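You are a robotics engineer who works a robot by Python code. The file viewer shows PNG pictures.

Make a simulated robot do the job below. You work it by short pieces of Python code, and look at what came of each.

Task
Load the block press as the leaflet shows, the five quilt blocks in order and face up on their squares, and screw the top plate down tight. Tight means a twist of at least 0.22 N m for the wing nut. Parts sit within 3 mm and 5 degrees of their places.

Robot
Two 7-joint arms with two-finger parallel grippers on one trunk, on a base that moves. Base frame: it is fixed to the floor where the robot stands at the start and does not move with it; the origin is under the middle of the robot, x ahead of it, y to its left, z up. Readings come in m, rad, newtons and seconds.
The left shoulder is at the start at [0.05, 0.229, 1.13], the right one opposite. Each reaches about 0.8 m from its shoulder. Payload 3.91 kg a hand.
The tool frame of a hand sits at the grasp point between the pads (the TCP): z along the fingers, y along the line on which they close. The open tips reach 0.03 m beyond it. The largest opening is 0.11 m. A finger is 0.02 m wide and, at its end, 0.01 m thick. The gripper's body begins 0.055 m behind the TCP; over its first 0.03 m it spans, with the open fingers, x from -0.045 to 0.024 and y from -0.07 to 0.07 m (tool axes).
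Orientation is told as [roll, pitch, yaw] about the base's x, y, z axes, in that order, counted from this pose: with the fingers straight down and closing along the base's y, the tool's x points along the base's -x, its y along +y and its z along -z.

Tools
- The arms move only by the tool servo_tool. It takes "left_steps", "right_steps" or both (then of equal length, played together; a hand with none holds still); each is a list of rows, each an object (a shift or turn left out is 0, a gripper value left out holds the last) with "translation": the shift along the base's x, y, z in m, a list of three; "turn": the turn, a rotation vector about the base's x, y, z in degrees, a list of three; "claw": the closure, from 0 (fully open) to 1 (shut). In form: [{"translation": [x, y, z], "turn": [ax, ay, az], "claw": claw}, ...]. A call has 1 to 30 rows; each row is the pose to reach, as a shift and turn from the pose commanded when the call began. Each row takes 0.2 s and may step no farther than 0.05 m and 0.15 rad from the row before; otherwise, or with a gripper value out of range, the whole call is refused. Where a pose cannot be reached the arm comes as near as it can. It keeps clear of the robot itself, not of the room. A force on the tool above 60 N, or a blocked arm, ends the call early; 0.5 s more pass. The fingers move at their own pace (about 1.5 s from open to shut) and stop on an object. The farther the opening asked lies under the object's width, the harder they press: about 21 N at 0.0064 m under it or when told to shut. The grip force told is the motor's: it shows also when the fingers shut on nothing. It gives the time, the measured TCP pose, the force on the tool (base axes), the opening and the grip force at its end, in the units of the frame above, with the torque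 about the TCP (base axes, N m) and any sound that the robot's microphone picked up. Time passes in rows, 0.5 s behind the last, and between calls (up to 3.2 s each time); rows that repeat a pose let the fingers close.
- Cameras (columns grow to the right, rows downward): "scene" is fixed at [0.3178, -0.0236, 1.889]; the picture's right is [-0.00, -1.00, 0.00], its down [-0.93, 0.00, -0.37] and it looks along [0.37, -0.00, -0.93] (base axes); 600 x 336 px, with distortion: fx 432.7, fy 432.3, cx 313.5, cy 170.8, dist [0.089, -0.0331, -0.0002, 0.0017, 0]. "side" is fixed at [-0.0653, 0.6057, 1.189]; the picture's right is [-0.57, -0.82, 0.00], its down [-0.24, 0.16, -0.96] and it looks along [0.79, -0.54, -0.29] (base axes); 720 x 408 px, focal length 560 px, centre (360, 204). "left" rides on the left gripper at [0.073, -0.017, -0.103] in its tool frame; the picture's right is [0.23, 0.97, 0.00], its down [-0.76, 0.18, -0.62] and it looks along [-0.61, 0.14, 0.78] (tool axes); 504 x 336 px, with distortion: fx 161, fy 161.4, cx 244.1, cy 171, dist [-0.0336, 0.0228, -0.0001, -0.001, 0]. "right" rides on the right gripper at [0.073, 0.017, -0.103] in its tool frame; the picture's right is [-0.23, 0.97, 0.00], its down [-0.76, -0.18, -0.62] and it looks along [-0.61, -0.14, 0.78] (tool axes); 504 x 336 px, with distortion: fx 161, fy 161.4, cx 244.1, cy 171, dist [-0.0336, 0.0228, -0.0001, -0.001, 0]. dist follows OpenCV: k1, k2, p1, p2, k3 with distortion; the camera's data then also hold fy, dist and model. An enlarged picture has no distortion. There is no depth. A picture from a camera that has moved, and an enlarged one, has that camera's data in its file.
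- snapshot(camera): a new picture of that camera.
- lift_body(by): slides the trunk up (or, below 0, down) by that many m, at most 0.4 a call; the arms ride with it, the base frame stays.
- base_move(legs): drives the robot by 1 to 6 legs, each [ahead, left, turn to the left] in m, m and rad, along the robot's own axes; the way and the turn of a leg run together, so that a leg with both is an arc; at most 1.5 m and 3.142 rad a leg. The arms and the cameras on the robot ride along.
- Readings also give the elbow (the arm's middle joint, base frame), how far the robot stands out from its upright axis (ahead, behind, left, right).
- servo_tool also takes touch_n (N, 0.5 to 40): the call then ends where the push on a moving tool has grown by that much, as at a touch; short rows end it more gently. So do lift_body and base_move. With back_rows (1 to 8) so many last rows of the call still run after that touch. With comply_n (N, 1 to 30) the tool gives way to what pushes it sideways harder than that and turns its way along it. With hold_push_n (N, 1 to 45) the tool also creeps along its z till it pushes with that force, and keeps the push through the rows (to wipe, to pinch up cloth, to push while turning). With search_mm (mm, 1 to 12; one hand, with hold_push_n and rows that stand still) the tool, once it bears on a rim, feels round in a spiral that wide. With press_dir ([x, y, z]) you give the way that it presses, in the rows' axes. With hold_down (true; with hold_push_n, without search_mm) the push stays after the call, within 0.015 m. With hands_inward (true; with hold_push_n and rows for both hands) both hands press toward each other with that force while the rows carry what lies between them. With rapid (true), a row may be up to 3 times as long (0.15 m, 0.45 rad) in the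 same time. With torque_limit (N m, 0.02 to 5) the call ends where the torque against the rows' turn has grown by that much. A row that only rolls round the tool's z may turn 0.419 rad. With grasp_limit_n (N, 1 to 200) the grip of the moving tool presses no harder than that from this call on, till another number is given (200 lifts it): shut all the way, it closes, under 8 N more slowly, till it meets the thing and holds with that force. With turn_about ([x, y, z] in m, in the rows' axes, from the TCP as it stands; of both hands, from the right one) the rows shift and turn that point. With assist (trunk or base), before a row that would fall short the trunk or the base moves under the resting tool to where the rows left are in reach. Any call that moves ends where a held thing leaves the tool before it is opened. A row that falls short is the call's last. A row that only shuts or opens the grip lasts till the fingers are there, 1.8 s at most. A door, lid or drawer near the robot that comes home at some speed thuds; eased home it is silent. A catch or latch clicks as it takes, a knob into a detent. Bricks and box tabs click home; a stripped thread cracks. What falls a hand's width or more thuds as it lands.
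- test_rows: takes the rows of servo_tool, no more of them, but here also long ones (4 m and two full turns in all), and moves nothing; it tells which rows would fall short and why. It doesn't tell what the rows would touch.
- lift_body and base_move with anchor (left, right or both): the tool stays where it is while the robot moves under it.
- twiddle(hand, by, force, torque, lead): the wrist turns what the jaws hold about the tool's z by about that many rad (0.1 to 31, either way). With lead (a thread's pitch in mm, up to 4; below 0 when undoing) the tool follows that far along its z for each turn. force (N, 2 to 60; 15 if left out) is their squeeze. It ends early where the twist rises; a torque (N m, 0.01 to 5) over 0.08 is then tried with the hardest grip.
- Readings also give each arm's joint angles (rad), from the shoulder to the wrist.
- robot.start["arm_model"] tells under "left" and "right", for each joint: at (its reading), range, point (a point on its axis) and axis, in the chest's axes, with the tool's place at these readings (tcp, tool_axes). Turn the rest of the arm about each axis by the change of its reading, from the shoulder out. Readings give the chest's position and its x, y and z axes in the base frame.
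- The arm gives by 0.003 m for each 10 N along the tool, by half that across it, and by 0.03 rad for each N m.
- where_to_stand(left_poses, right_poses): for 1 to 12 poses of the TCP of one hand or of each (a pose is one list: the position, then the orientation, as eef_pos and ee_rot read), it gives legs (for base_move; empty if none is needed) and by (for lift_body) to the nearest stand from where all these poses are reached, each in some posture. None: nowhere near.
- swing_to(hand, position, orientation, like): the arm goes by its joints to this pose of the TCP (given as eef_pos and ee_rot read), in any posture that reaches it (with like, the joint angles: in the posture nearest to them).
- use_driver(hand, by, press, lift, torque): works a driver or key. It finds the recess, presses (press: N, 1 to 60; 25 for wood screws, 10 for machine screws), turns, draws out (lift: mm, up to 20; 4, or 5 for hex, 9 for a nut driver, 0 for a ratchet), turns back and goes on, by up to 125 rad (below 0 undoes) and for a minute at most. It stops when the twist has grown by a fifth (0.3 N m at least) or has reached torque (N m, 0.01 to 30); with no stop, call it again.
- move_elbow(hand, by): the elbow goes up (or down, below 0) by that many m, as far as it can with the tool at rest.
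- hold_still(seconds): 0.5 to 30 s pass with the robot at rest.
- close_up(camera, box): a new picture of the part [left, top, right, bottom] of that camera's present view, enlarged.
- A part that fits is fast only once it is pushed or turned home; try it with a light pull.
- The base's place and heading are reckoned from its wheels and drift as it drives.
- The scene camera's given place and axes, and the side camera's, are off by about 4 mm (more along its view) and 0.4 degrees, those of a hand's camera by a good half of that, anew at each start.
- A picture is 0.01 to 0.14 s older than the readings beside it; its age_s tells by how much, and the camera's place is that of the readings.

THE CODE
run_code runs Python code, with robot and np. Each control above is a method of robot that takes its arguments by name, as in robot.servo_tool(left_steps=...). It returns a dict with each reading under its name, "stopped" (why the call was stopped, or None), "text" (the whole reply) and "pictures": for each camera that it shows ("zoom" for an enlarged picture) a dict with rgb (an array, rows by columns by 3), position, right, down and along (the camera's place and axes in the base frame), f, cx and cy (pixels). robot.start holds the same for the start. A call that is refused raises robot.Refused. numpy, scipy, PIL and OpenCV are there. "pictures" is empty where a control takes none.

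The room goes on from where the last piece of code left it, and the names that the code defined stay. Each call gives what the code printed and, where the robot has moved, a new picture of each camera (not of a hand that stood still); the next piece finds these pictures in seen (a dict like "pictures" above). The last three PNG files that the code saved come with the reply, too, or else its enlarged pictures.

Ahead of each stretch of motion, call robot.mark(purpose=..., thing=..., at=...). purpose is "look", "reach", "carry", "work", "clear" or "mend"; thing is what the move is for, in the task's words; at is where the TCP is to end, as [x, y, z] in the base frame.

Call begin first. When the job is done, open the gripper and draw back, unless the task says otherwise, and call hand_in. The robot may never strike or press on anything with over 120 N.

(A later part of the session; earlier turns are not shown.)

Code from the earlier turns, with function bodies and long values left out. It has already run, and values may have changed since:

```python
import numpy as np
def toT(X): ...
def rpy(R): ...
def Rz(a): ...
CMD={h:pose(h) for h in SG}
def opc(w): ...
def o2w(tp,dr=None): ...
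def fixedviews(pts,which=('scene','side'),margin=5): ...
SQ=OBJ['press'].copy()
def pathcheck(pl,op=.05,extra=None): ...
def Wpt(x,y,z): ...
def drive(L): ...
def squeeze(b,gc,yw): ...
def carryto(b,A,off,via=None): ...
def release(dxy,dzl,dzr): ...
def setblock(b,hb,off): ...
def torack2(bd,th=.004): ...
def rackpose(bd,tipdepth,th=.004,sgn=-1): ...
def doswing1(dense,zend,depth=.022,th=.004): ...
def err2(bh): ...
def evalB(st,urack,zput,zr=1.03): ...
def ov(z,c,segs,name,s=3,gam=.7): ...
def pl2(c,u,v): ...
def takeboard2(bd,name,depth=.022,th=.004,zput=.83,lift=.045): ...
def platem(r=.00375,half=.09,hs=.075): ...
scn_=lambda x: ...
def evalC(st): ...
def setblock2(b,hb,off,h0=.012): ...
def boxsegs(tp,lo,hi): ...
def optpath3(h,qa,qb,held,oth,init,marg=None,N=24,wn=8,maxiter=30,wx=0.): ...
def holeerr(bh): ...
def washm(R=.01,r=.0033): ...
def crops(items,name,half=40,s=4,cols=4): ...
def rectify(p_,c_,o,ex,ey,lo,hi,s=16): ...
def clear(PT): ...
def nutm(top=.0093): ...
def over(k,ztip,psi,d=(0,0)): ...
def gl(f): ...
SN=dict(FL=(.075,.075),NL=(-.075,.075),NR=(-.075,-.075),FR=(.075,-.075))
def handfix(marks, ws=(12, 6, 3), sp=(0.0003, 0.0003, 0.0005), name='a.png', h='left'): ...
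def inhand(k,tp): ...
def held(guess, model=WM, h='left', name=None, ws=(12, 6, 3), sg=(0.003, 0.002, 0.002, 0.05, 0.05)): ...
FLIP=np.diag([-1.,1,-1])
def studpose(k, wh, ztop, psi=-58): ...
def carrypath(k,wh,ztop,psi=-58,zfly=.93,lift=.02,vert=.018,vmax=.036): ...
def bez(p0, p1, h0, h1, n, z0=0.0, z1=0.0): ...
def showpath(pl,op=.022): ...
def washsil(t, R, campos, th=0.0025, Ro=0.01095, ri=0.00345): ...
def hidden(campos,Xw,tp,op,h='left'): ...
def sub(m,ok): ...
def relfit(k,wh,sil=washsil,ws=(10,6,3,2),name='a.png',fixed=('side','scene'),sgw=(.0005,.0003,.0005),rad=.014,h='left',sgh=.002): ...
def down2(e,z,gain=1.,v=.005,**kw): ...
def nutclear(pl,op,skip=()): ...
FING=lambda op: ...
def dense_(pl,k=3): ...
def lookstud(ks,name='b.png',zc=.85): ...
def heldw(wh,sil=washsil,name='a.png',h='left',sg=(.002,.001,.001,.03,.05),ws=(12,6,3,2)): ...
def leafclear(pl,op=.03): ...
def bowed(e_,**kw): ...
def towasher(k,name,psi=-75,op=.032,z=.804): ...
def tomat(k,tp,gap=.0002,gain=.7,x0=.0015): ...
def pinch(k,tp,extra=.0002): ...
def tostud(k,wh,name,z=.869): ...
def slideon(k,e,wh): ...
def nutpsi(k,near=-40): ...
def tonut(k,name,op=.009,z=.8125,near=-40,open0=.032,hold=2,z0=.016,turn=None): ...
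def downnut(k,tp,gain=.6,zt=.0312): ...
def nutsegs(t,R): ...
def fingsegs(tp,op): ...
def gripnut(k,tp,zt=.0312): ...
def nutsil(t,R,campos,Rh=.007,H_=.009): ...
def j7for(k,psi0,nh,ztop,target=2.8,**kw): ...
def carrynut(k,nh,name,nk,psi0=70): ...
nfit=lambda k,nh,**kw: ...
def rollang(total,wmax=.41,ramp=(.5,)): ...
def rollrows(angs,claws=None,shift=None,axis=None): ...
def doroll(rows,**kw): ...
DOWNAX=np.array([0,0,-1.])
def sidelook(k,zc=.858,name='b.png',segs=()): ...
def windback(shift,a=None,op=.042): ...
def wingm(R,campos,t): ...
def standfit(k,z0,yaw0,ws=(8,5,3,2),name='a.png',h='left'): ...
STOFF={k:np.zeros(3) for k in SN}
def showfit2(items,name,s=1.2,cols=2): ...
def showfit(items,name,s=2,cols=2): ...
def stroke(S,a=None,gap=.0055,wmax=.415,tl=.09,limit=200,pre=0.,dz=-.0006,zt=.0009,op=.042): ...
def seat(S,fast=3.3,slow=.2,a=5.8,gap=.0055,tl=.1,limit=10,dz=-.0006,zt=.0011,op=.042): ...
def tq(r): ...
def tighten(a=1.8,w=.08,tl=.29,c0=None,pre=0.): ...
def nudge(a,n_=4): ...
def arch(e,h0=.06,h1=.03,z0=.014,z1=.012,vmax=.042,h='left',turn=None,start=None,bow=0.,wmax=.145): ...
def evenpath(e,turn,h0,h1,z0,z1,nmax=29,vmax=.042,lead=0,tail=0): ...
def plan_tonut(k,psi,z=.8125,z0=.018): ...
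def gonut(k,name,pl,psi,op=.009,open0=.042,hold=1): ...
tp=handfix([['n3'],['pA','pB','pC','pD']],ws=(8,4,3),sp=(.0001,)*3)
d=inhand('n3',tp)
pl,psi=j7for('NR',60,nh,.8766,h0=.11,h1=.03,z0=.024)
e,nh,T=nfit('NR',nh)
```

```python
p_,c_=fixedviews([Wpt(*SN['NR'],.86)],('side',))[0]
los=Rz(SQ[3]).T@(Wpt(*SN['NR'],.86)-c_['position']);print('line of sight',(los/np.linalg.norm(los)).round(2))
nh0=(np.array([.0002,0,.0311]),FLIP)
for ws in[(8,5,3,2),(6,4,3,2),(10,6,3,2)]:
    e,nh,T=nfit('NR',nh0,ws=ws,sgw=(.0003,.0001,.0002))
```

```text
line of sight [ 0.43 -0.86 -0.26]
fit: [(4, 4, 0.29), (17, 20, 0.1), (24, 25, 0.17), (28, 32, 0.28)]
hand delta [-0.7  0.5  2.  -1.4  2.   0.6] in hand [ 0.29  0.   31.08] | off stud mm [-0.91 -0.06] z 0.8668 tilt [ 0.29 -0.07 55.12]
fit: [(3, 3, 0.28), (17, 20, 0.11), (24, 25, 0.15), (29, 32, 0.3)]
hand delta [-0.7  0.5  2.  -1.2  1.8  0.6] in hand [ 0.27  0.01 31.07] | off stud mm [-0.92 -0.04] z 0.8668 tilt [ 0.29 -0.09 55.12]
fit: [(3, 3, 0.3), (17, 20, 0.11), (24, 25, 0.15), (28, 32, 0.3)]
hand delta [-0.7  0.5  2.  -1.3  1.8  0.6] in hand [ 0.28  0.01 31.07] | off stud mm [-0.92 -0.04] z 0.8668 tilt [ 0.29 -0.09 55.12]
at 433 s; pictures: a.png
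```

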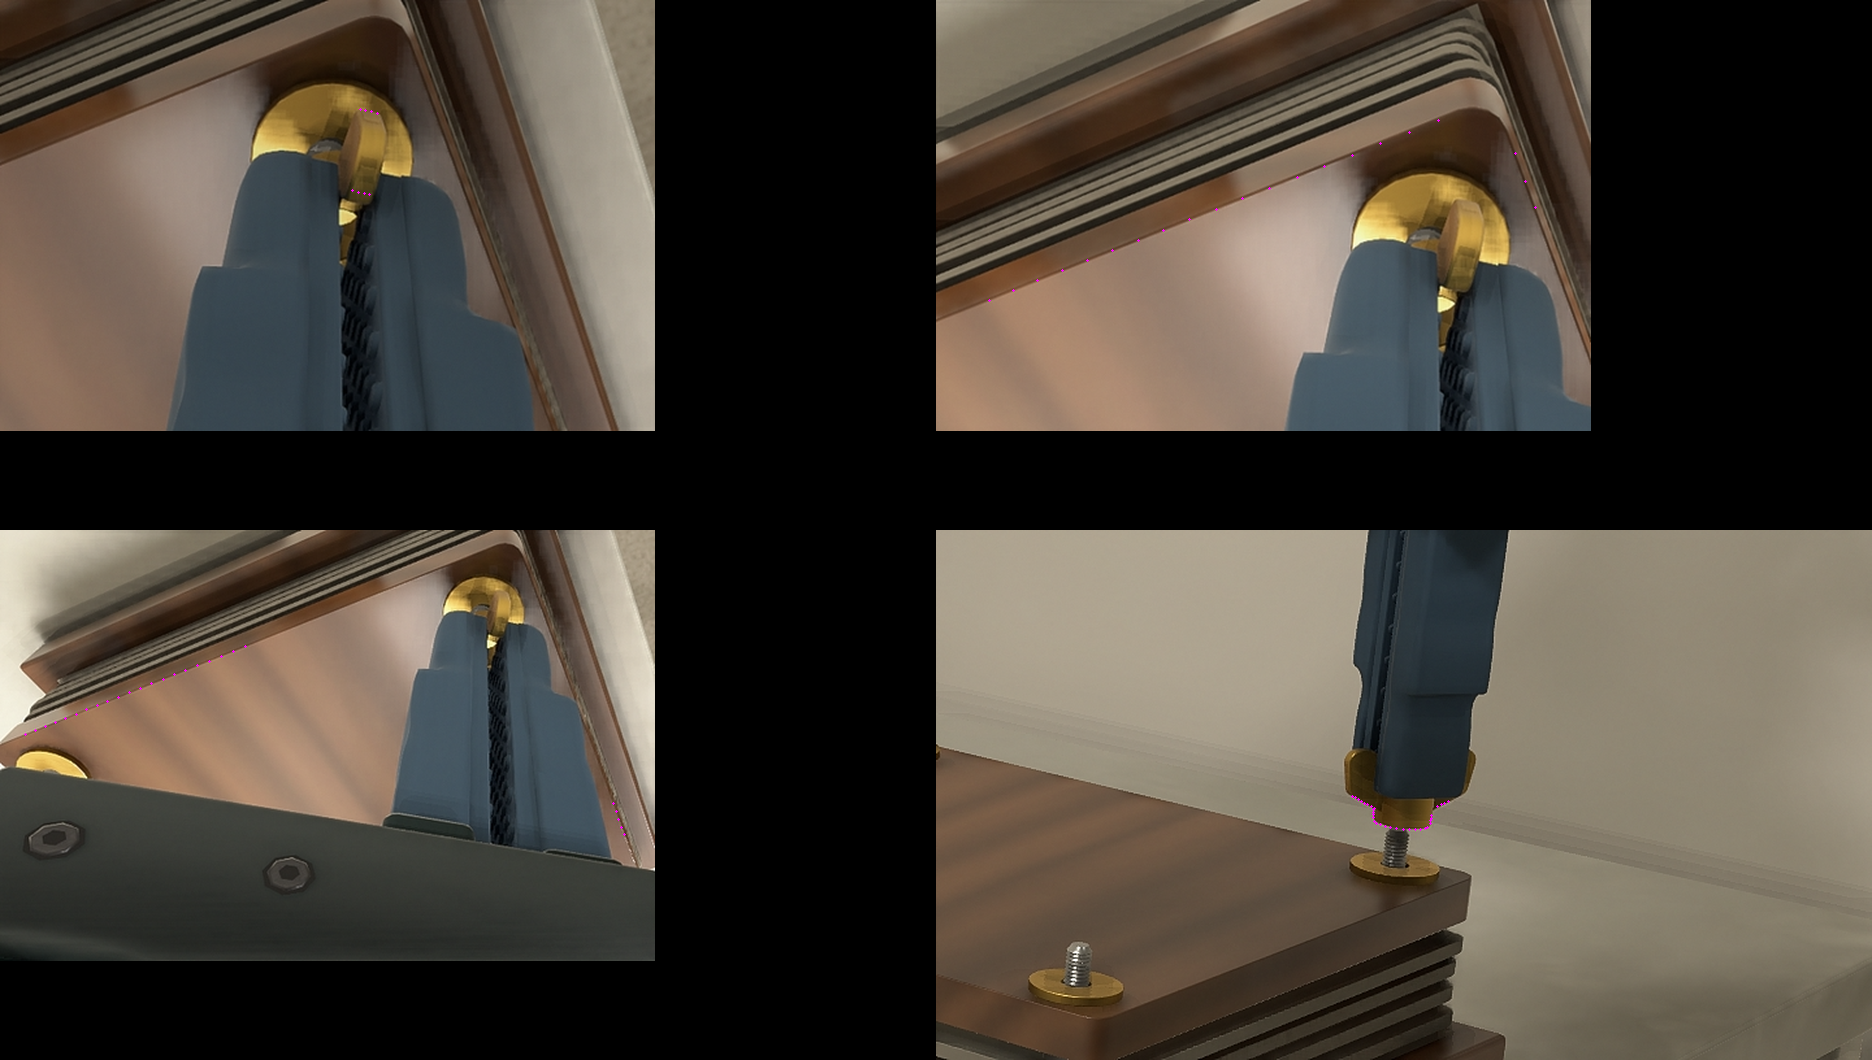

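```python
r=down2(e,.8616,gain=.6,v=.0011,touch_n=3)
e,nh,T=nfit('NR',nh0,ws=(8,5,3,2),sgw=(.0003,.0001,.0002),name=None)
sidelook('NR',segs=[[Wpt(*SN['NR'],.846),Wpt(*SN['NR'],.872)]])
```

```text
t 435.0 stopped: stopped in row 5 (left hand): the force on the tool changed by as much as was asked; the commanded pose now lies on the row's line, as far along as the tool got | base [0.1603, -0.0835, -0.815] chest z 1.1703
  left T [ 0.5101 -0.4818  0.8932] rot [0.005, -0.001, 1.055] F [-0.7, -0.7, -1.4] Tq [-0.04, -0.03, 0.01] op 0.0027 12.9 q [1.14, 0.316, -1.185, 1.363, 1.121, -1.709, 2.808]
   ["left joints allow a turn about the tool's z of: [5.76, -0.175]", 'stops so far: 1', "stopped in row 5 (left hand): the force on the tool changed by as much as was asked; the commanded pose now lies on the row's line, as far along as the tool got"]
fit: [(4, 5, 0.08), (17, 20, 0.05), (21, 28, 0.36), (31, 32, 0.42)]
hand delta [-0.3  0.6  0.8  0.6 -3.6 -2.1] in hand [ 0.31  0.05 31.06] | off stud mm [0.06 0.38] z 0.8633 tilt [ 0.08 -0.23 54.99]
at 435 s; pictures: scene, side, b.png
```

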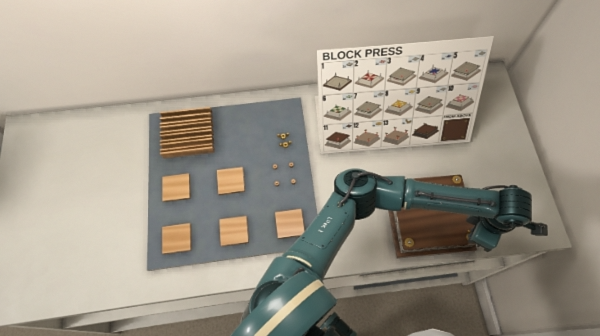

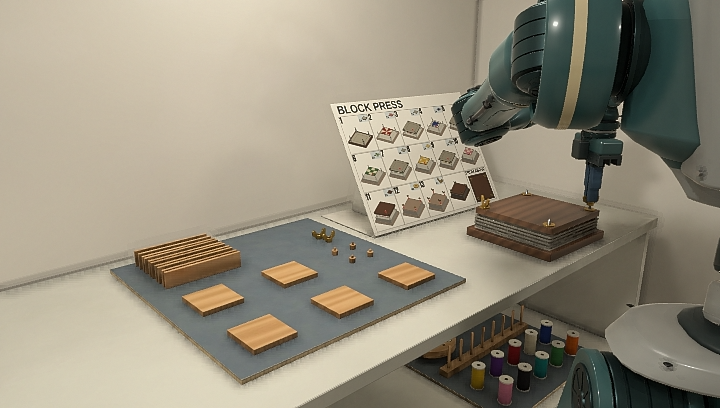

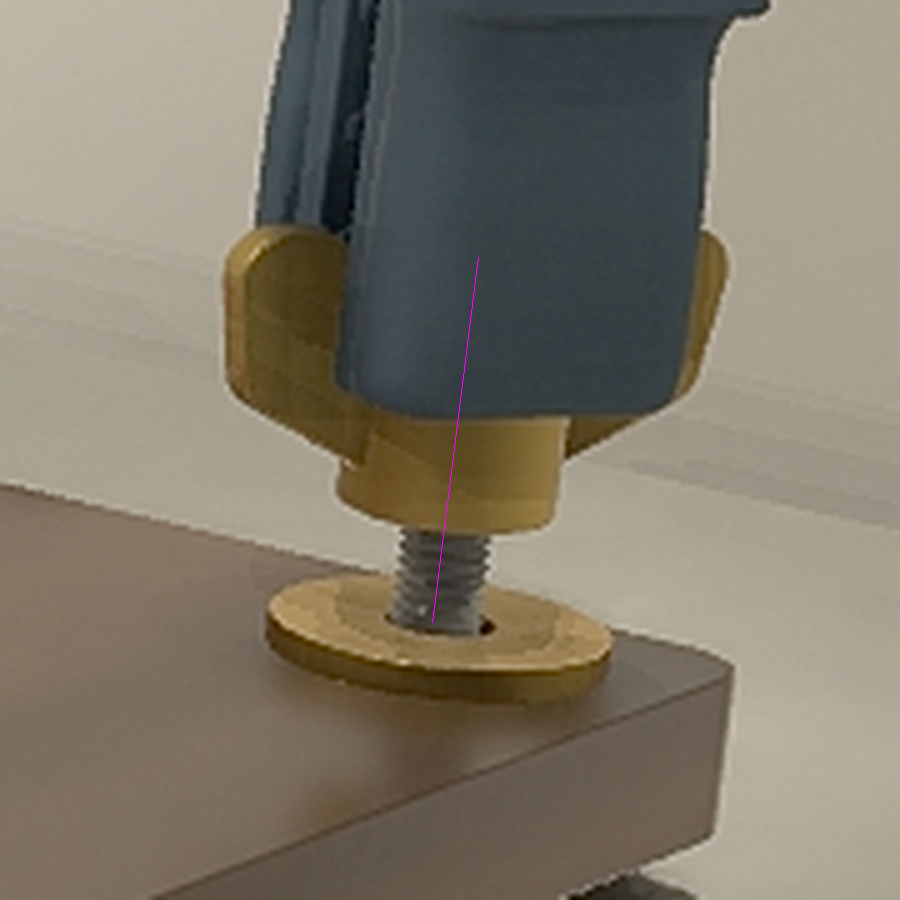

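```python
def firststroke(name,nh,a=5.5):
    robot.mark(purpose='work',thing=name,at=list(map(float,CMD['left'][0]+[0,0,-.004])))
    rows=rollrows([0,0]+list(rollang(a,.40,(.35,.7))),axis=DOWNAX);rt=robot.test_rows(left_steps=rows);assert 'every row' in rt['text'],rt['text']
    return doroll(rows,hold_push_n=4,torque_limit=.15,turn_about=list(map(float,CMD['left'][1]@[nh[0][0],nh[0][1],0])))
r=firststroke('second wing nut',nh,5.55);tq(r)
yawN=rpy(o2w(CMD['left'])[1])[2]
e,nh,T=nfit('NR',nh0,ws=(8,5,3,2),sgw=(.0003,.0001,.0015))
sidelook('NR',segs=[[Wpt(*SN['NR'],.846),Wpt(*SN['NR'],.872)]])
```

```text
t 439.3 stopped: None | base [0.1603, -0.0835, -0.815] chest z 1.1703
  left T [ 0.5097 -0.4815  0.8892] rot [0.004, -0.002, 1.791] F [-0.8, -2.4, 3.9] Tq [0.03, 0.07, 0.01] op 0.0025 12.9 q [1.328, 0.36, -1.496, 1.36, 1.356, -1.511, -2.679]
   ["left joints allow a turn about the tool's z of: [0.349, -5.934]", 'stops so far: 1']
   Tz 0.01 F [-0.8, -2.4, 3.9] op 0.0025 grip 12.9 | []
fit: [(4, 6, 0.11), (12, 19, 0.91), (41, 46, 0.06), (29, 30, 0.19)]
hand delta [-0.1 -0.6  0.6 -0.8  0.8  4.7] in hand [ 0.48 -0.01 30.84] | off stud mm [-0.22 -0.04] z 0.859 tilt [ 0.37 -0.04 97.51]
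at 439 s; pictures: scene, left, side, a.png, b.png
```

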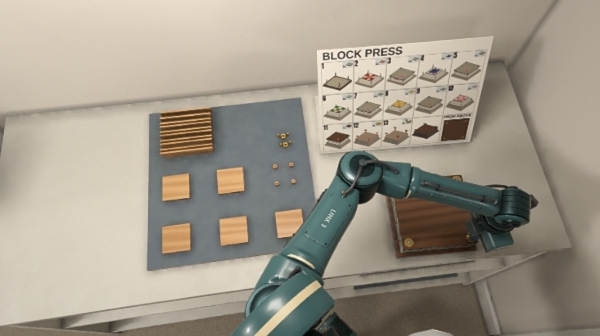

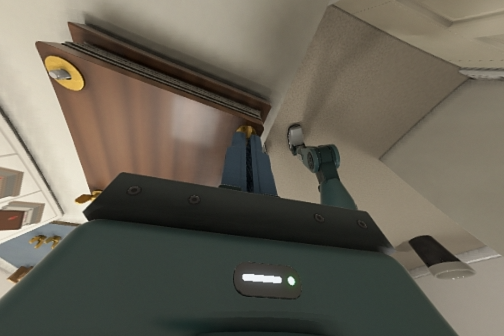

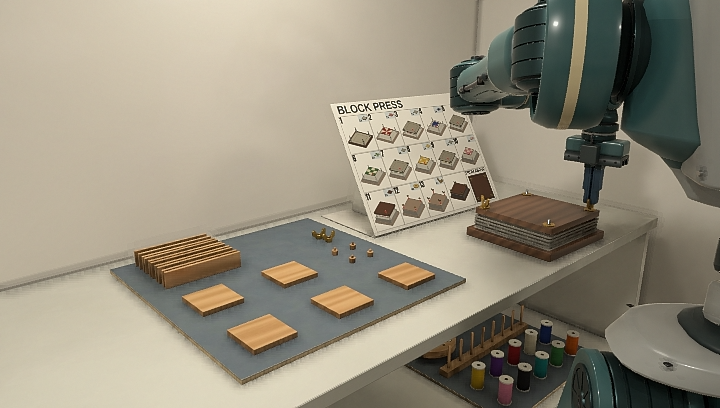

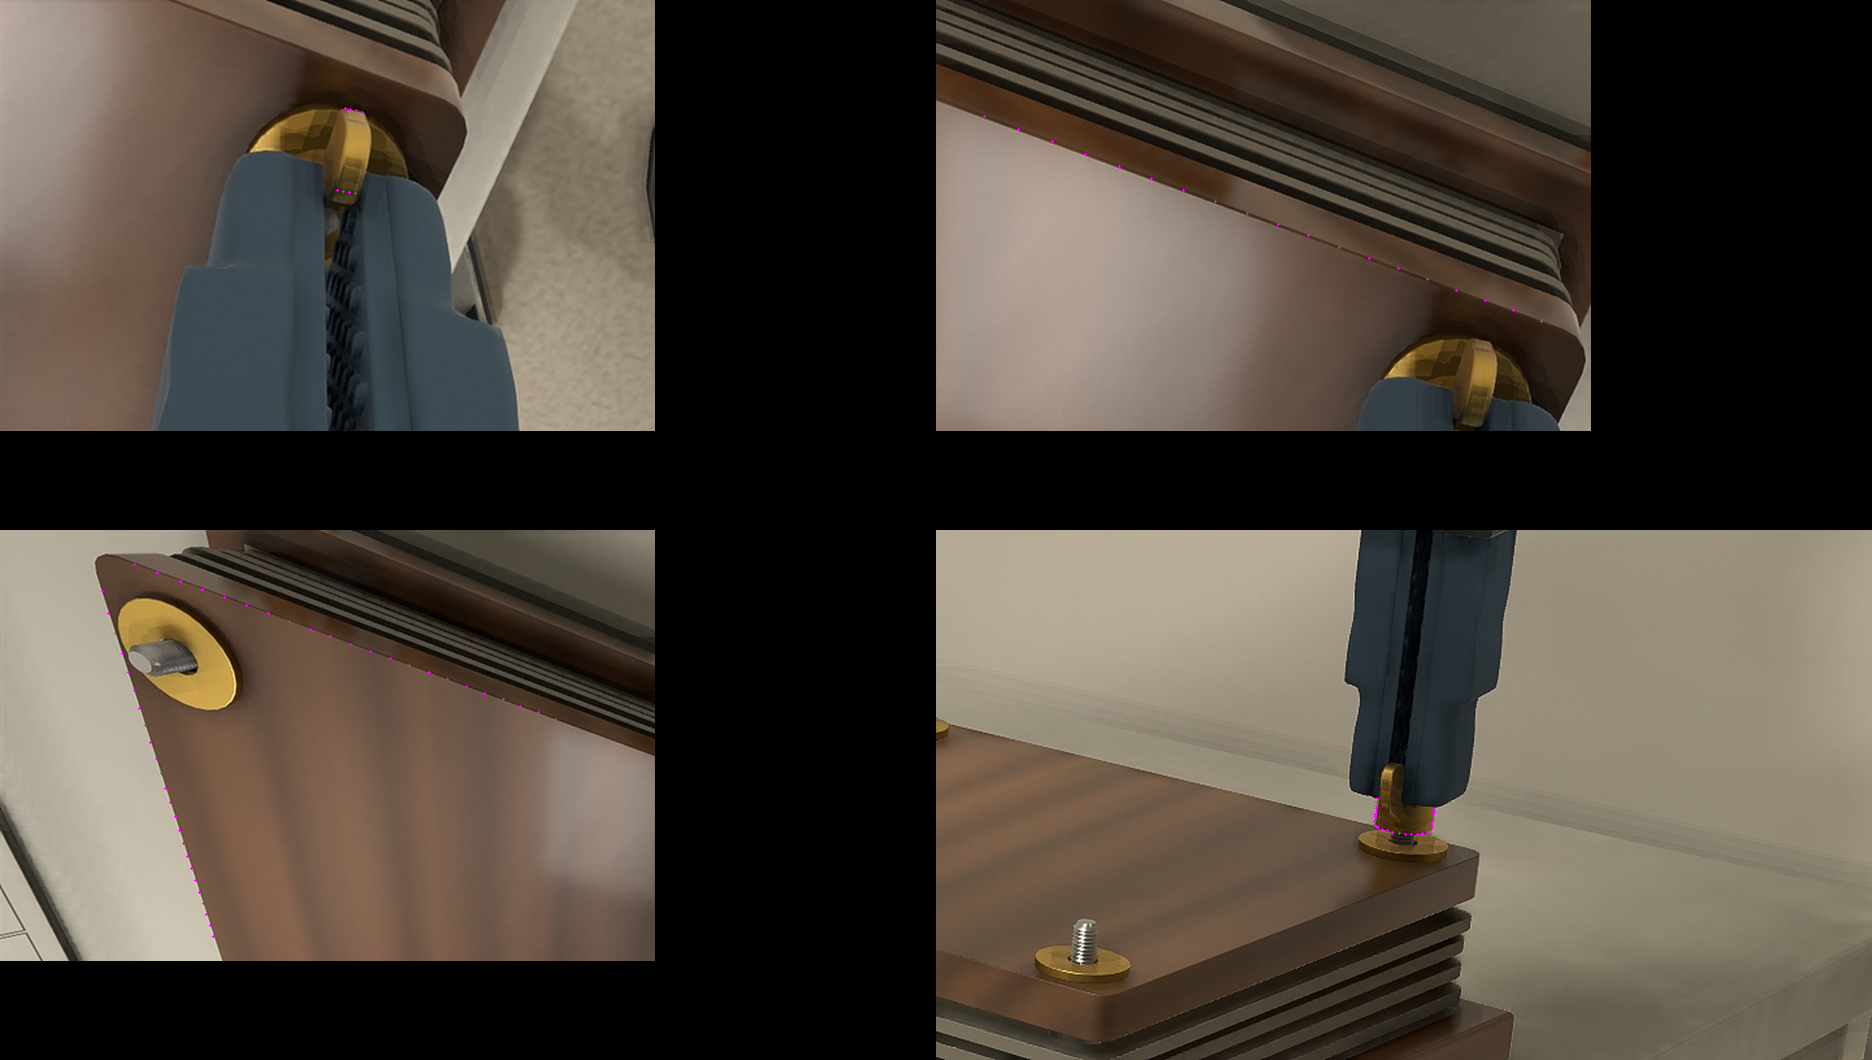

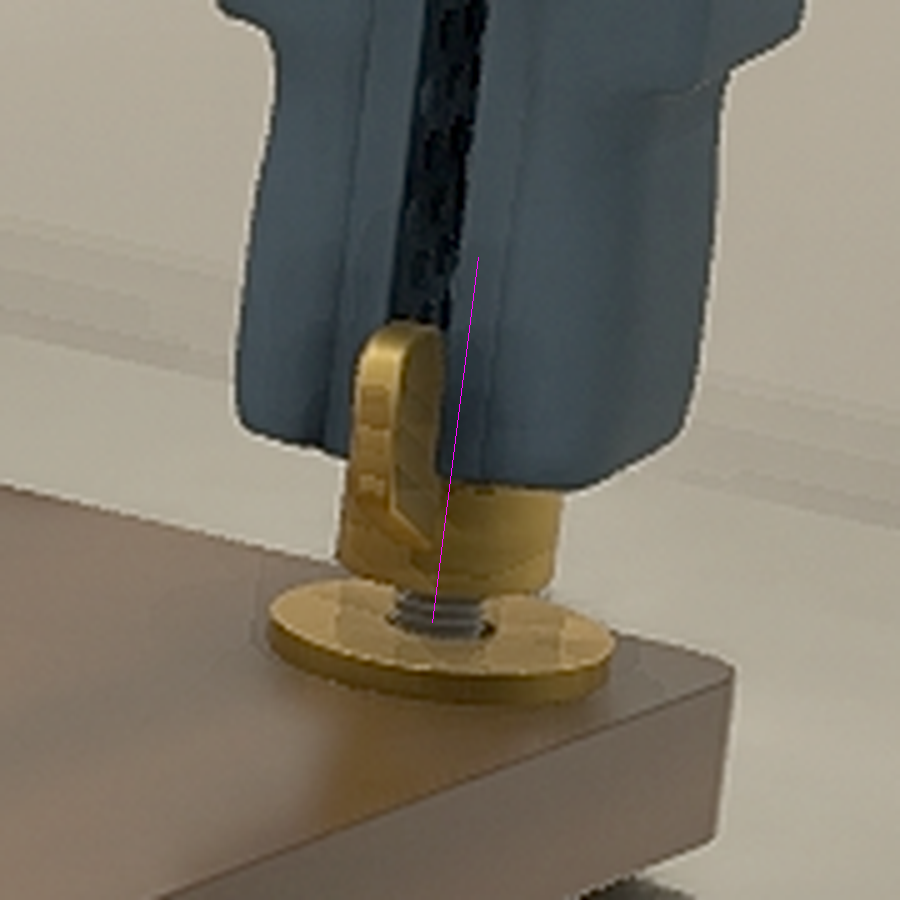

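```python
r=windback([0,0,.0012],a=5.7)
S=standfit('NR',.859,yawN)
```

```text
t 442.8 stopped: None | base [0.1603, -0.0835, -0.815] chest z 1.1698
  left T [ 0.5112 -0.4811  0.8888] rot [0.001, -0.001, 1.207] F [0.4, 0.6, -0.6] Tq [-0.04, -0.02, 0.0] op 0.0417 0.1 q [0.981, 0.237, -0.935, 1.363, 0.888, -1.845, 2.864]
   ["left joints allow a turn about the tool's z of: [5.934, -0.349]", 'stops so far: 1']
fit: [(26, 34, 0.41), (36, 39, 0.17), (23, 23, 0.21)]
nut top 0.85892 gap 3.72 xy [-0.2  -0.33] | tips-nut mm [ 0.17  1.16 -0.43] wings vs jaws deg 33.2
at 443 s; pictures: scene, left, side, a.png
```

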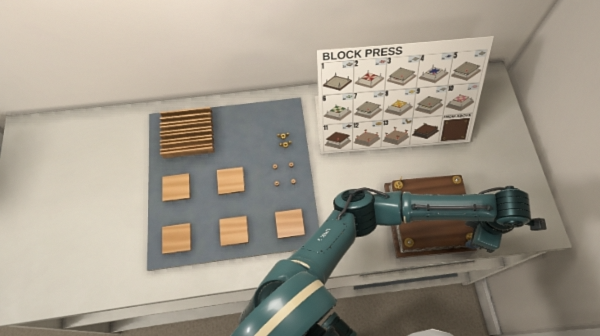

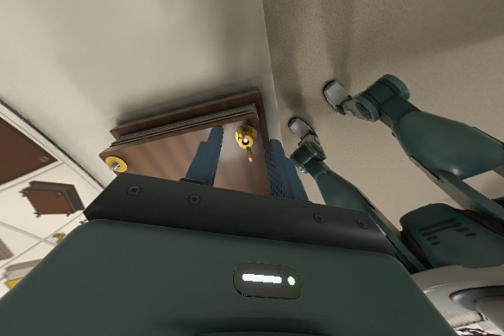

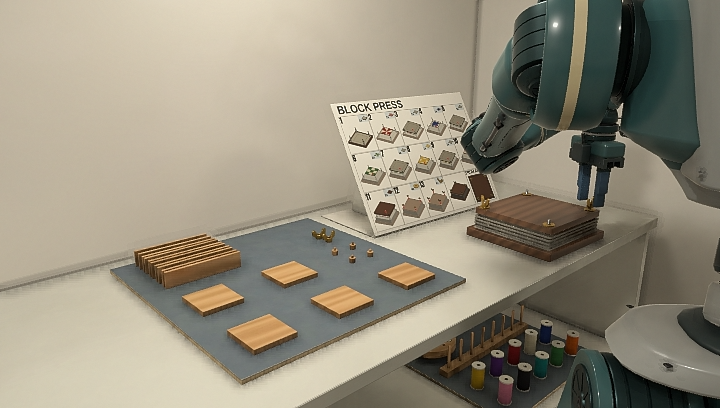

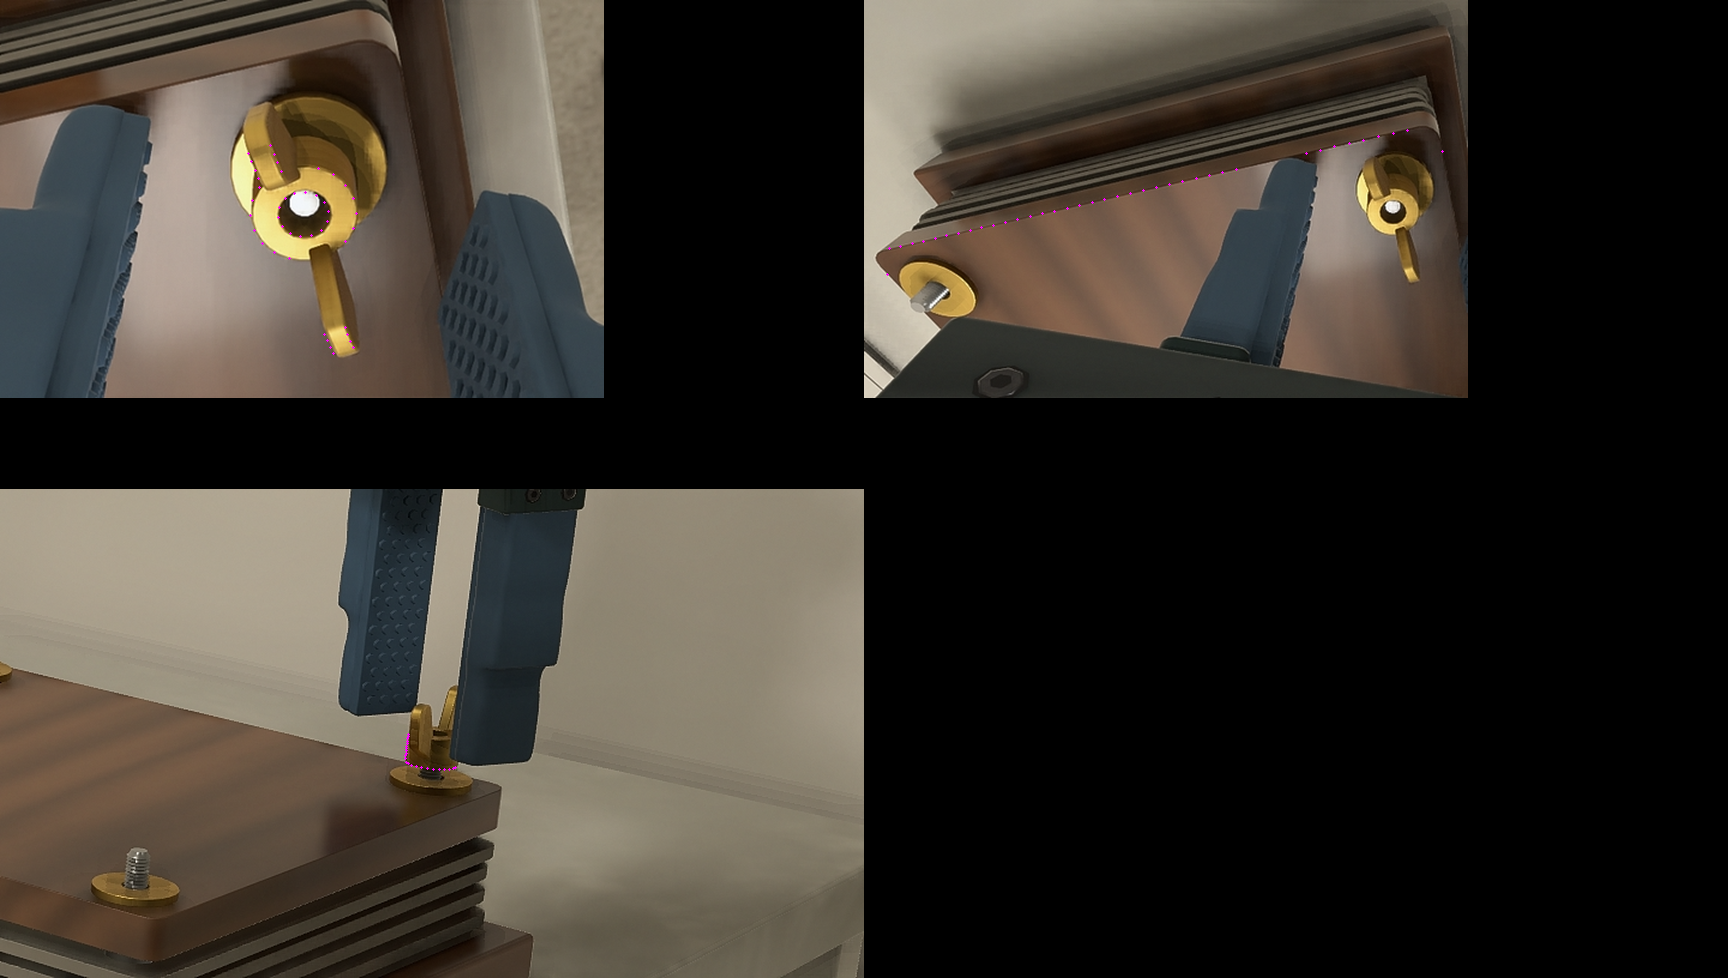

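```python
def cycle(k,S,name='a.png',zt=.0014):
    r=stroke(S,zt=zt,dz=-.0008);assert not r['stopped']
    yN=rpy(o2w(CMD['left'])[1])[2]+np.radians(7)
    r=windback([0,0,0]);assert not r['stopped']
    return standfit(k,S['z']-.001,yN,name=name)
S=cycle('NR',S)
```

```text
t 447.0 stopped: None | base [0.1603, -0.0835, -0.815] chest z 1.1702
  left T [ 0.5092 -0.4818  0.8881] rot [0.004, -0.004, 1.685] F [-0.2, 0.0, 0.4] Tq [0.02, 0.06, 0.0] op 0.0059 1.6 q [1.326, 0.358, -1.492, 1.36, 1.353, -1.518, -2.784]
   ["left joints allow a turn about the tool's z of: [0.175, -6.109]", 'stops so far: 1']
t 451.3 stopped: None | base [0.1603, -0.0835, -0.815] chest z 1.172
  left T [ 0.5097 -0.4809  0.8902] rot [-0.002, -0.006, 1.207] F [0.3, 0.9, -0.4] Tq [0.0, 0.0, -0.01] op 0.0419 0.2 q [0.988, 0.239, -0.948, 1.363, 0.894, -1.841, 2.871]
   ["left joints allow a turn about the tool's z of: [5.934, -0.349]", 'stops so far: 1']
fit: [(25, 36, 0.44), (34, 37, 0.15), (25, 26, 0.11)]
nut top 0.858 gap 2.8 xy [-0.18 -0.22] | tips-nut mm [0.61 1.21 1.49] wings vs jaws deg 35.6
at 451 s; pictures: scene, side, a.png
```

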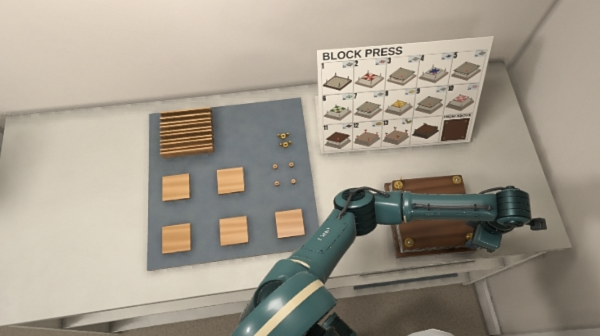

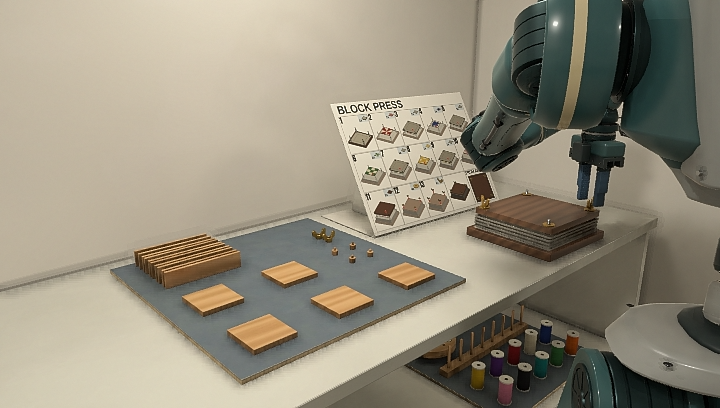

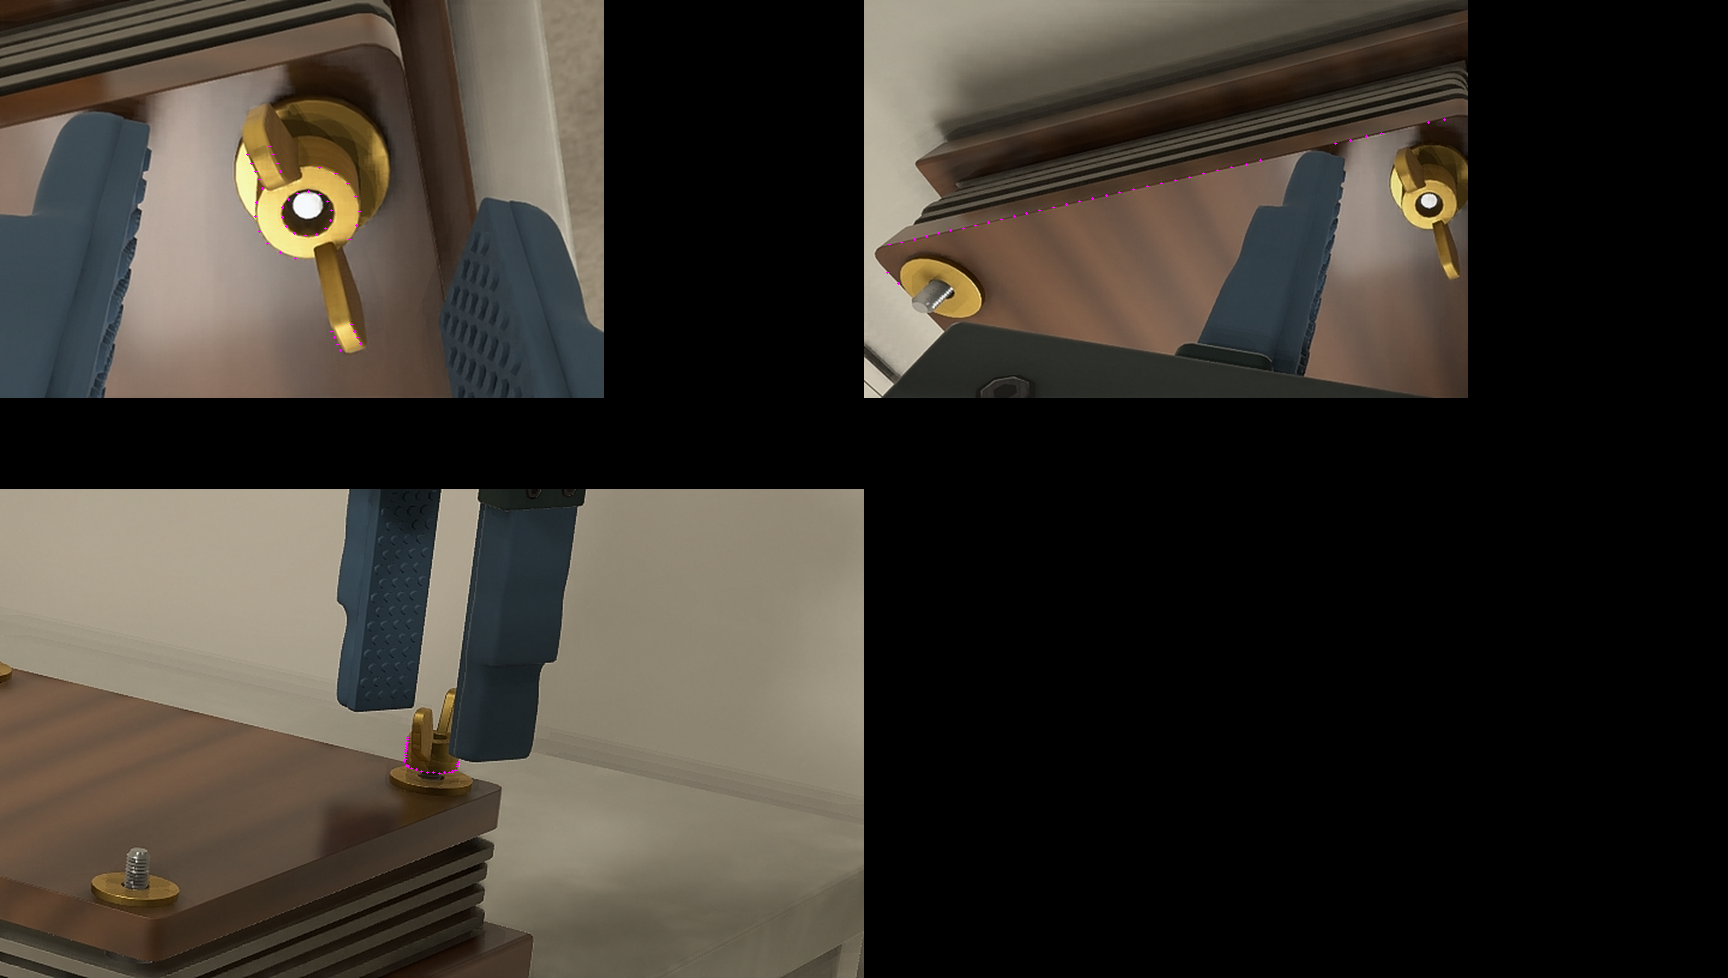

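```python
S=cycle('NR',S,name=None)
assert 1.5<(S['z']-.8552)*1000<2.1 and np.abs(S['off']).max()<.003
S=cycle('NR',S)
```

```text
t 455.5 stopped: None | base [0.1603, -0.0836, -0.815] chest z 1.1691
  left T [ 0.5102 -0.4815  0.8882] rot [0.002, -0.002, 1.688] F [-0.5, -1.1, 0.3] Tq [-0.05, 0.02, 0.07] op 0.006 1.4 q [1.351, 0.36, -1.525, 1.361, 1.377, -1.497, -2.777]
   ["left joints allow a turn about the tool's z of: [0.175, -6.109]", 'stops so far: 1']
t 459.8 stopped: None | base [0.1603, -0.0835, -0.815] chest z 1.1725
  left T [ 0.5099 -0.4817  0.8877] rot [-0.002, -0.003, 1.208] F [0.8, 0.1, -0.6] Tq [0.01, -0.01, 0.02] op 0.0418 0.1 q [0.988, 0.237, -0.953, 1.358, 0.894, -1.833, 2.869]
   ["left joints allow a turn about the tool's z of: [5.934, -0.349]", 'stops so far: 1']
fit: [(21, 38, 0.9), (32, 34, 0.25), (22, 24, 0.1)]
nut top 0.85691 gap 1.71 xy [-0.22 -0.19] | tips-nut mm [-0.53 -0.52  1.54] wings vs jaws deg 36.9
t 464.3 stopped: None | base [0.1603, -0.0835, -0.815] chest z 1.1732
  left T [ 0.5103 -0.482   0.8879] rot [0.003, -0.004, 1.684] F [-0.8, 0.4, -0.2] Tq [0.02, 0.01, 0.02] op 0.0065 2.1 q [1.328, 0.354, -1.504, 1.351, 1.356, -1.506, -2.787]
   ["left joints allow a turn about the tool's z of: [0.175, -6.109]", 'stops so far: 1']
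t 468.4 stopped: None | base [0.1603, -0.0835, -0.815] chest z 1.1728
  left T [ 0.5109 -0.4832  0.8863] rot [0.004, 0.002, 1.205] F [0.2, -0.5, -0.4] Tq [0.04, 0.01, -0.01] op 0.0425 0.0 q [0.995, 0.243, -0.965, 1.349, 0.911, -1.819, 2.869]
   ["left joints allow a turn about the tool's z of: [5.934, -0.349]", 'stops so far: 1']
fit: [(22, 38, 0.82), (30, 31, 0.12), (27, 27, 0.15)]
nut top 0.856 gap 0.8 xy [-0.2  -0.14] | tips-nut mm [-0.2  -0.66  2.49] wings vs jaws deg 37.7
at 468 s; pictures: scene, side, a.png
```

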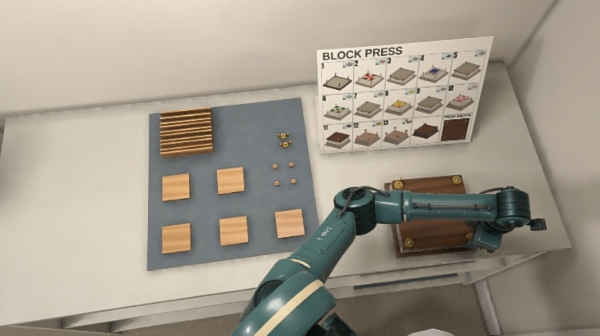

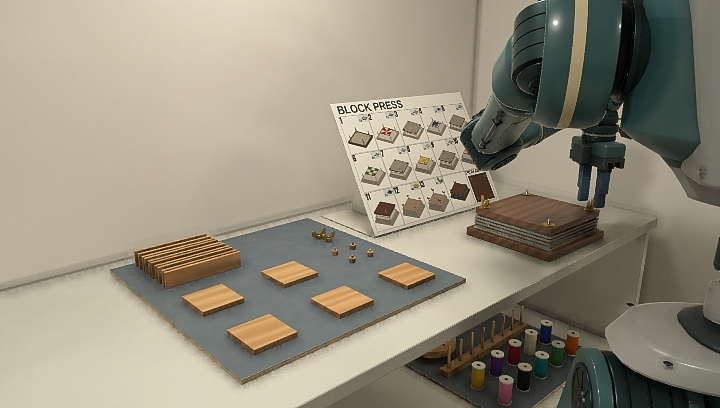

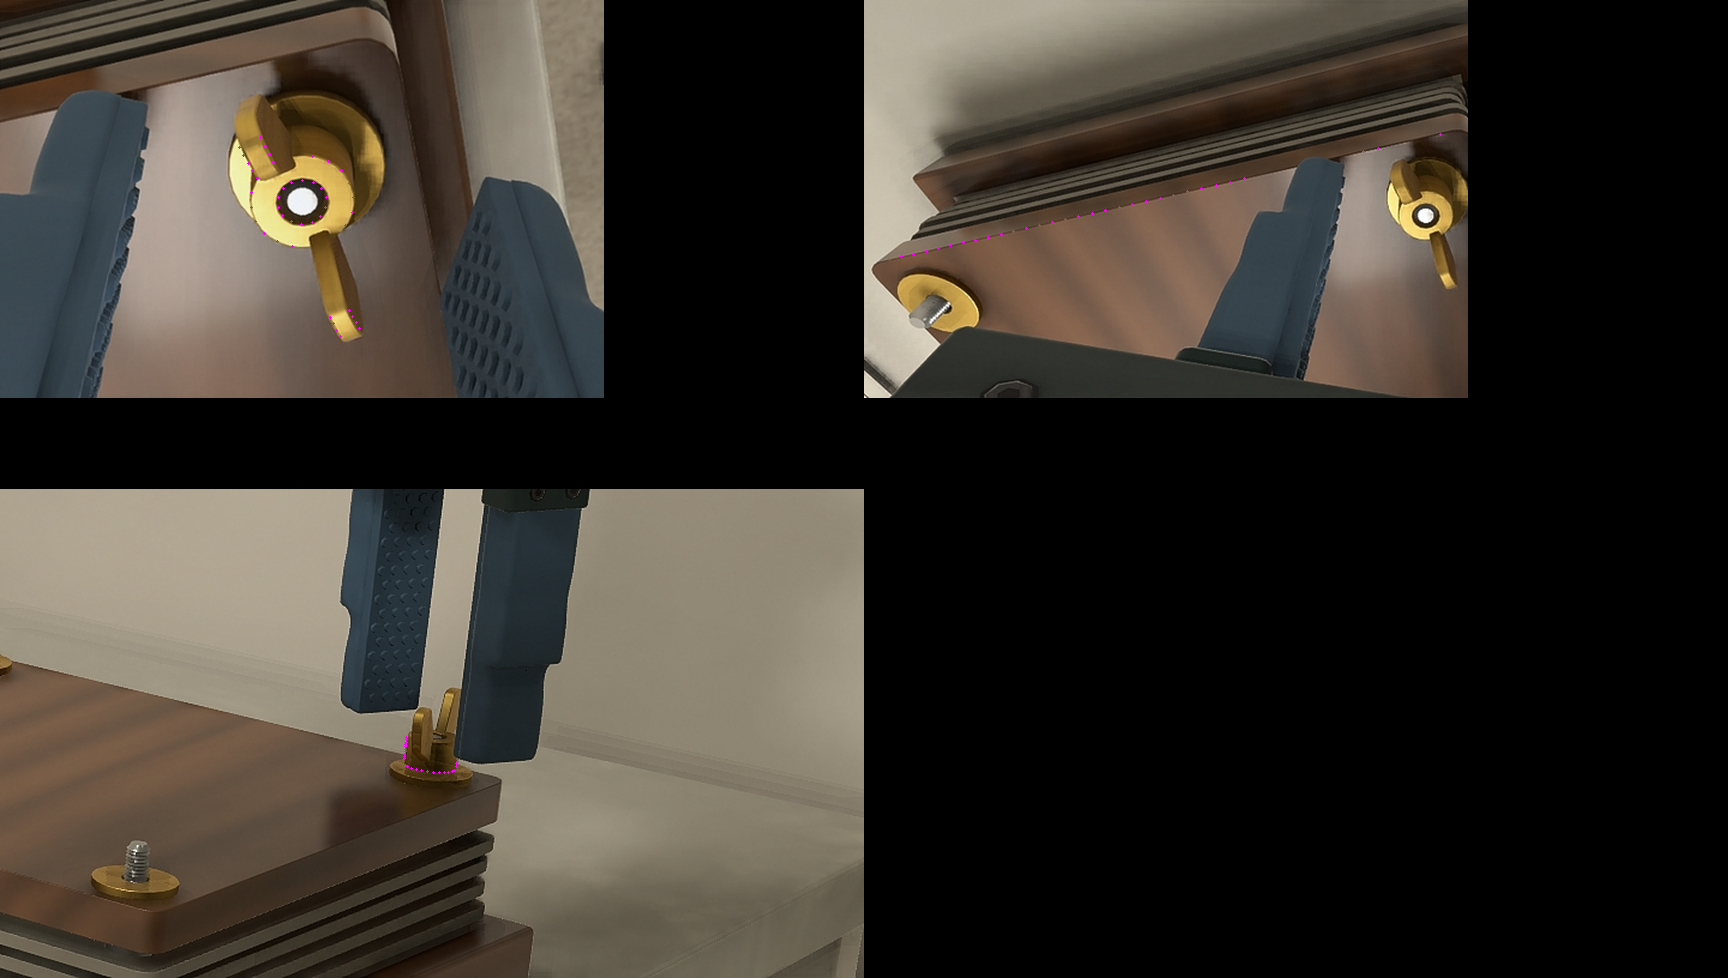

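```python
def seat2(S,gapmm,c0,a=5.85,slow=.21,tl=.37,dz=-.0007,op=.042):
    fast=float(np.clip((gapmm-.1)*2*np.pi-S['rel']+.12,.6,a-.4))
    c0=np.array(c0,float);lead=[0.] if np.abs(c0).max()>0 else []
    nf=int(np.ceil((fast-.2)/.415));w=[.2]+[(fast-.2)/nf]*nf;ns=int(np.ceil((a-fast)/slow));w+=[(a-fast)/ns]*ns
    an=list(np.cumsum(w));angs=lead+[0.]+an;sh=[c0]*(len(lead)+1)+[c0+[0,0,dz*x/5.8] for x in an]
    cl=[opc(op)]*len(lead)+[opc(.0055)]*(nf+2)+[1.]*ns
    rows=rollrows(angs,cl,sh,DOWNAX);rt=robot.test_rows(left_steps=rows);assert 'every row' in rt['text'],rt['text']
    r=doroll(rows,torque_limit=tl,grasp_limit_n=200);tq(r);return r
r=seat2(S,.76,[0,.0004,.0011])
```

```text
t 473.9 stopped: None | base [0.1603, -0.0836, -0.815] chest z 1.1716
  left T [ 0.5079 -0.4825  0.8872] rot [0.002, -0.004, 1.635] F [-0.5, -3.5, -0.6] Tq [-0.03, 0.02, 0.1] op 0.0023 21.1 q [1.333, 0.356, -1.508, 1.358, 1.36, -1.504, -2.829]
   ["left joints allow a turn about the tool's z of: [0.175, -6.109]", 'stops so far: 1']
   Tz 0.1 F [-0.5, -3.5, -0.6] op 0.0023 grip 21.1 | []
at 474 s; pictures: scene, left, side
```

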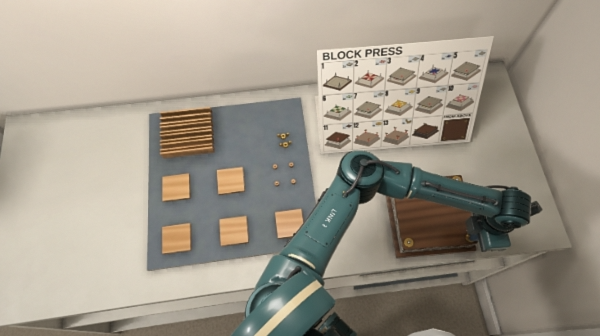

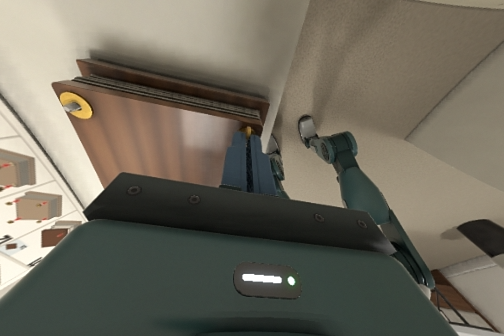

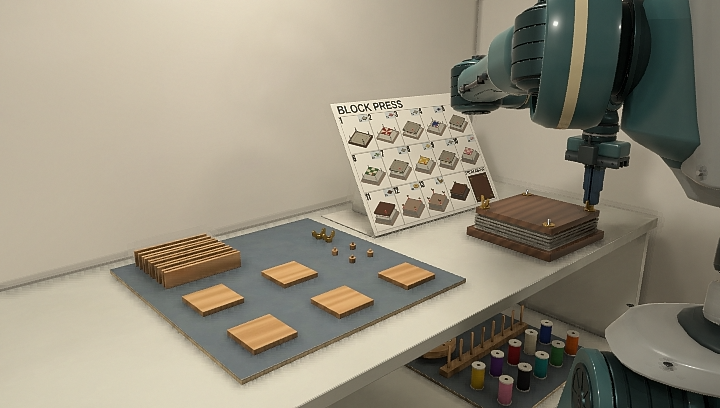

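```python
yawN=rpy(o2w(CMD['left'])[1])[2]
r=windback([0,0,0],a=np.pi)
S=standfit('NR',.8550,yawN,ws=(4,3,2))
```

```text
t 477.0 stopped: None | base [0.1603, -0.0835, -0.815] chest z 1.1729
  left T [ 0.5105 -0.4822  0.8873] rot [0.003, -0.003, -1.502] F [-0.7, -0.5, 0.4] Tq [0.01, 0.0, -0.02] op 0.0422 0.2 q [1.201, 0.342, -1.307, 1.365, 1.199, -1.621, 0.279]
   ["left joints allow a turn about the tool's z of: [3.316, -2.967]", 'stops so far: 1']
fit: [(34, 39, 0.31), (66, 67, 0.05), (37, 46, 0.37)]
nut top 0.85467 gap -0.53 xy [-0.33 -0.4 ] | tips-nut mm [ 1.21 -0.51  2.94] wings vs jaws deg 0.3
at 477 s; pictures: scene, left, side, a.png
```

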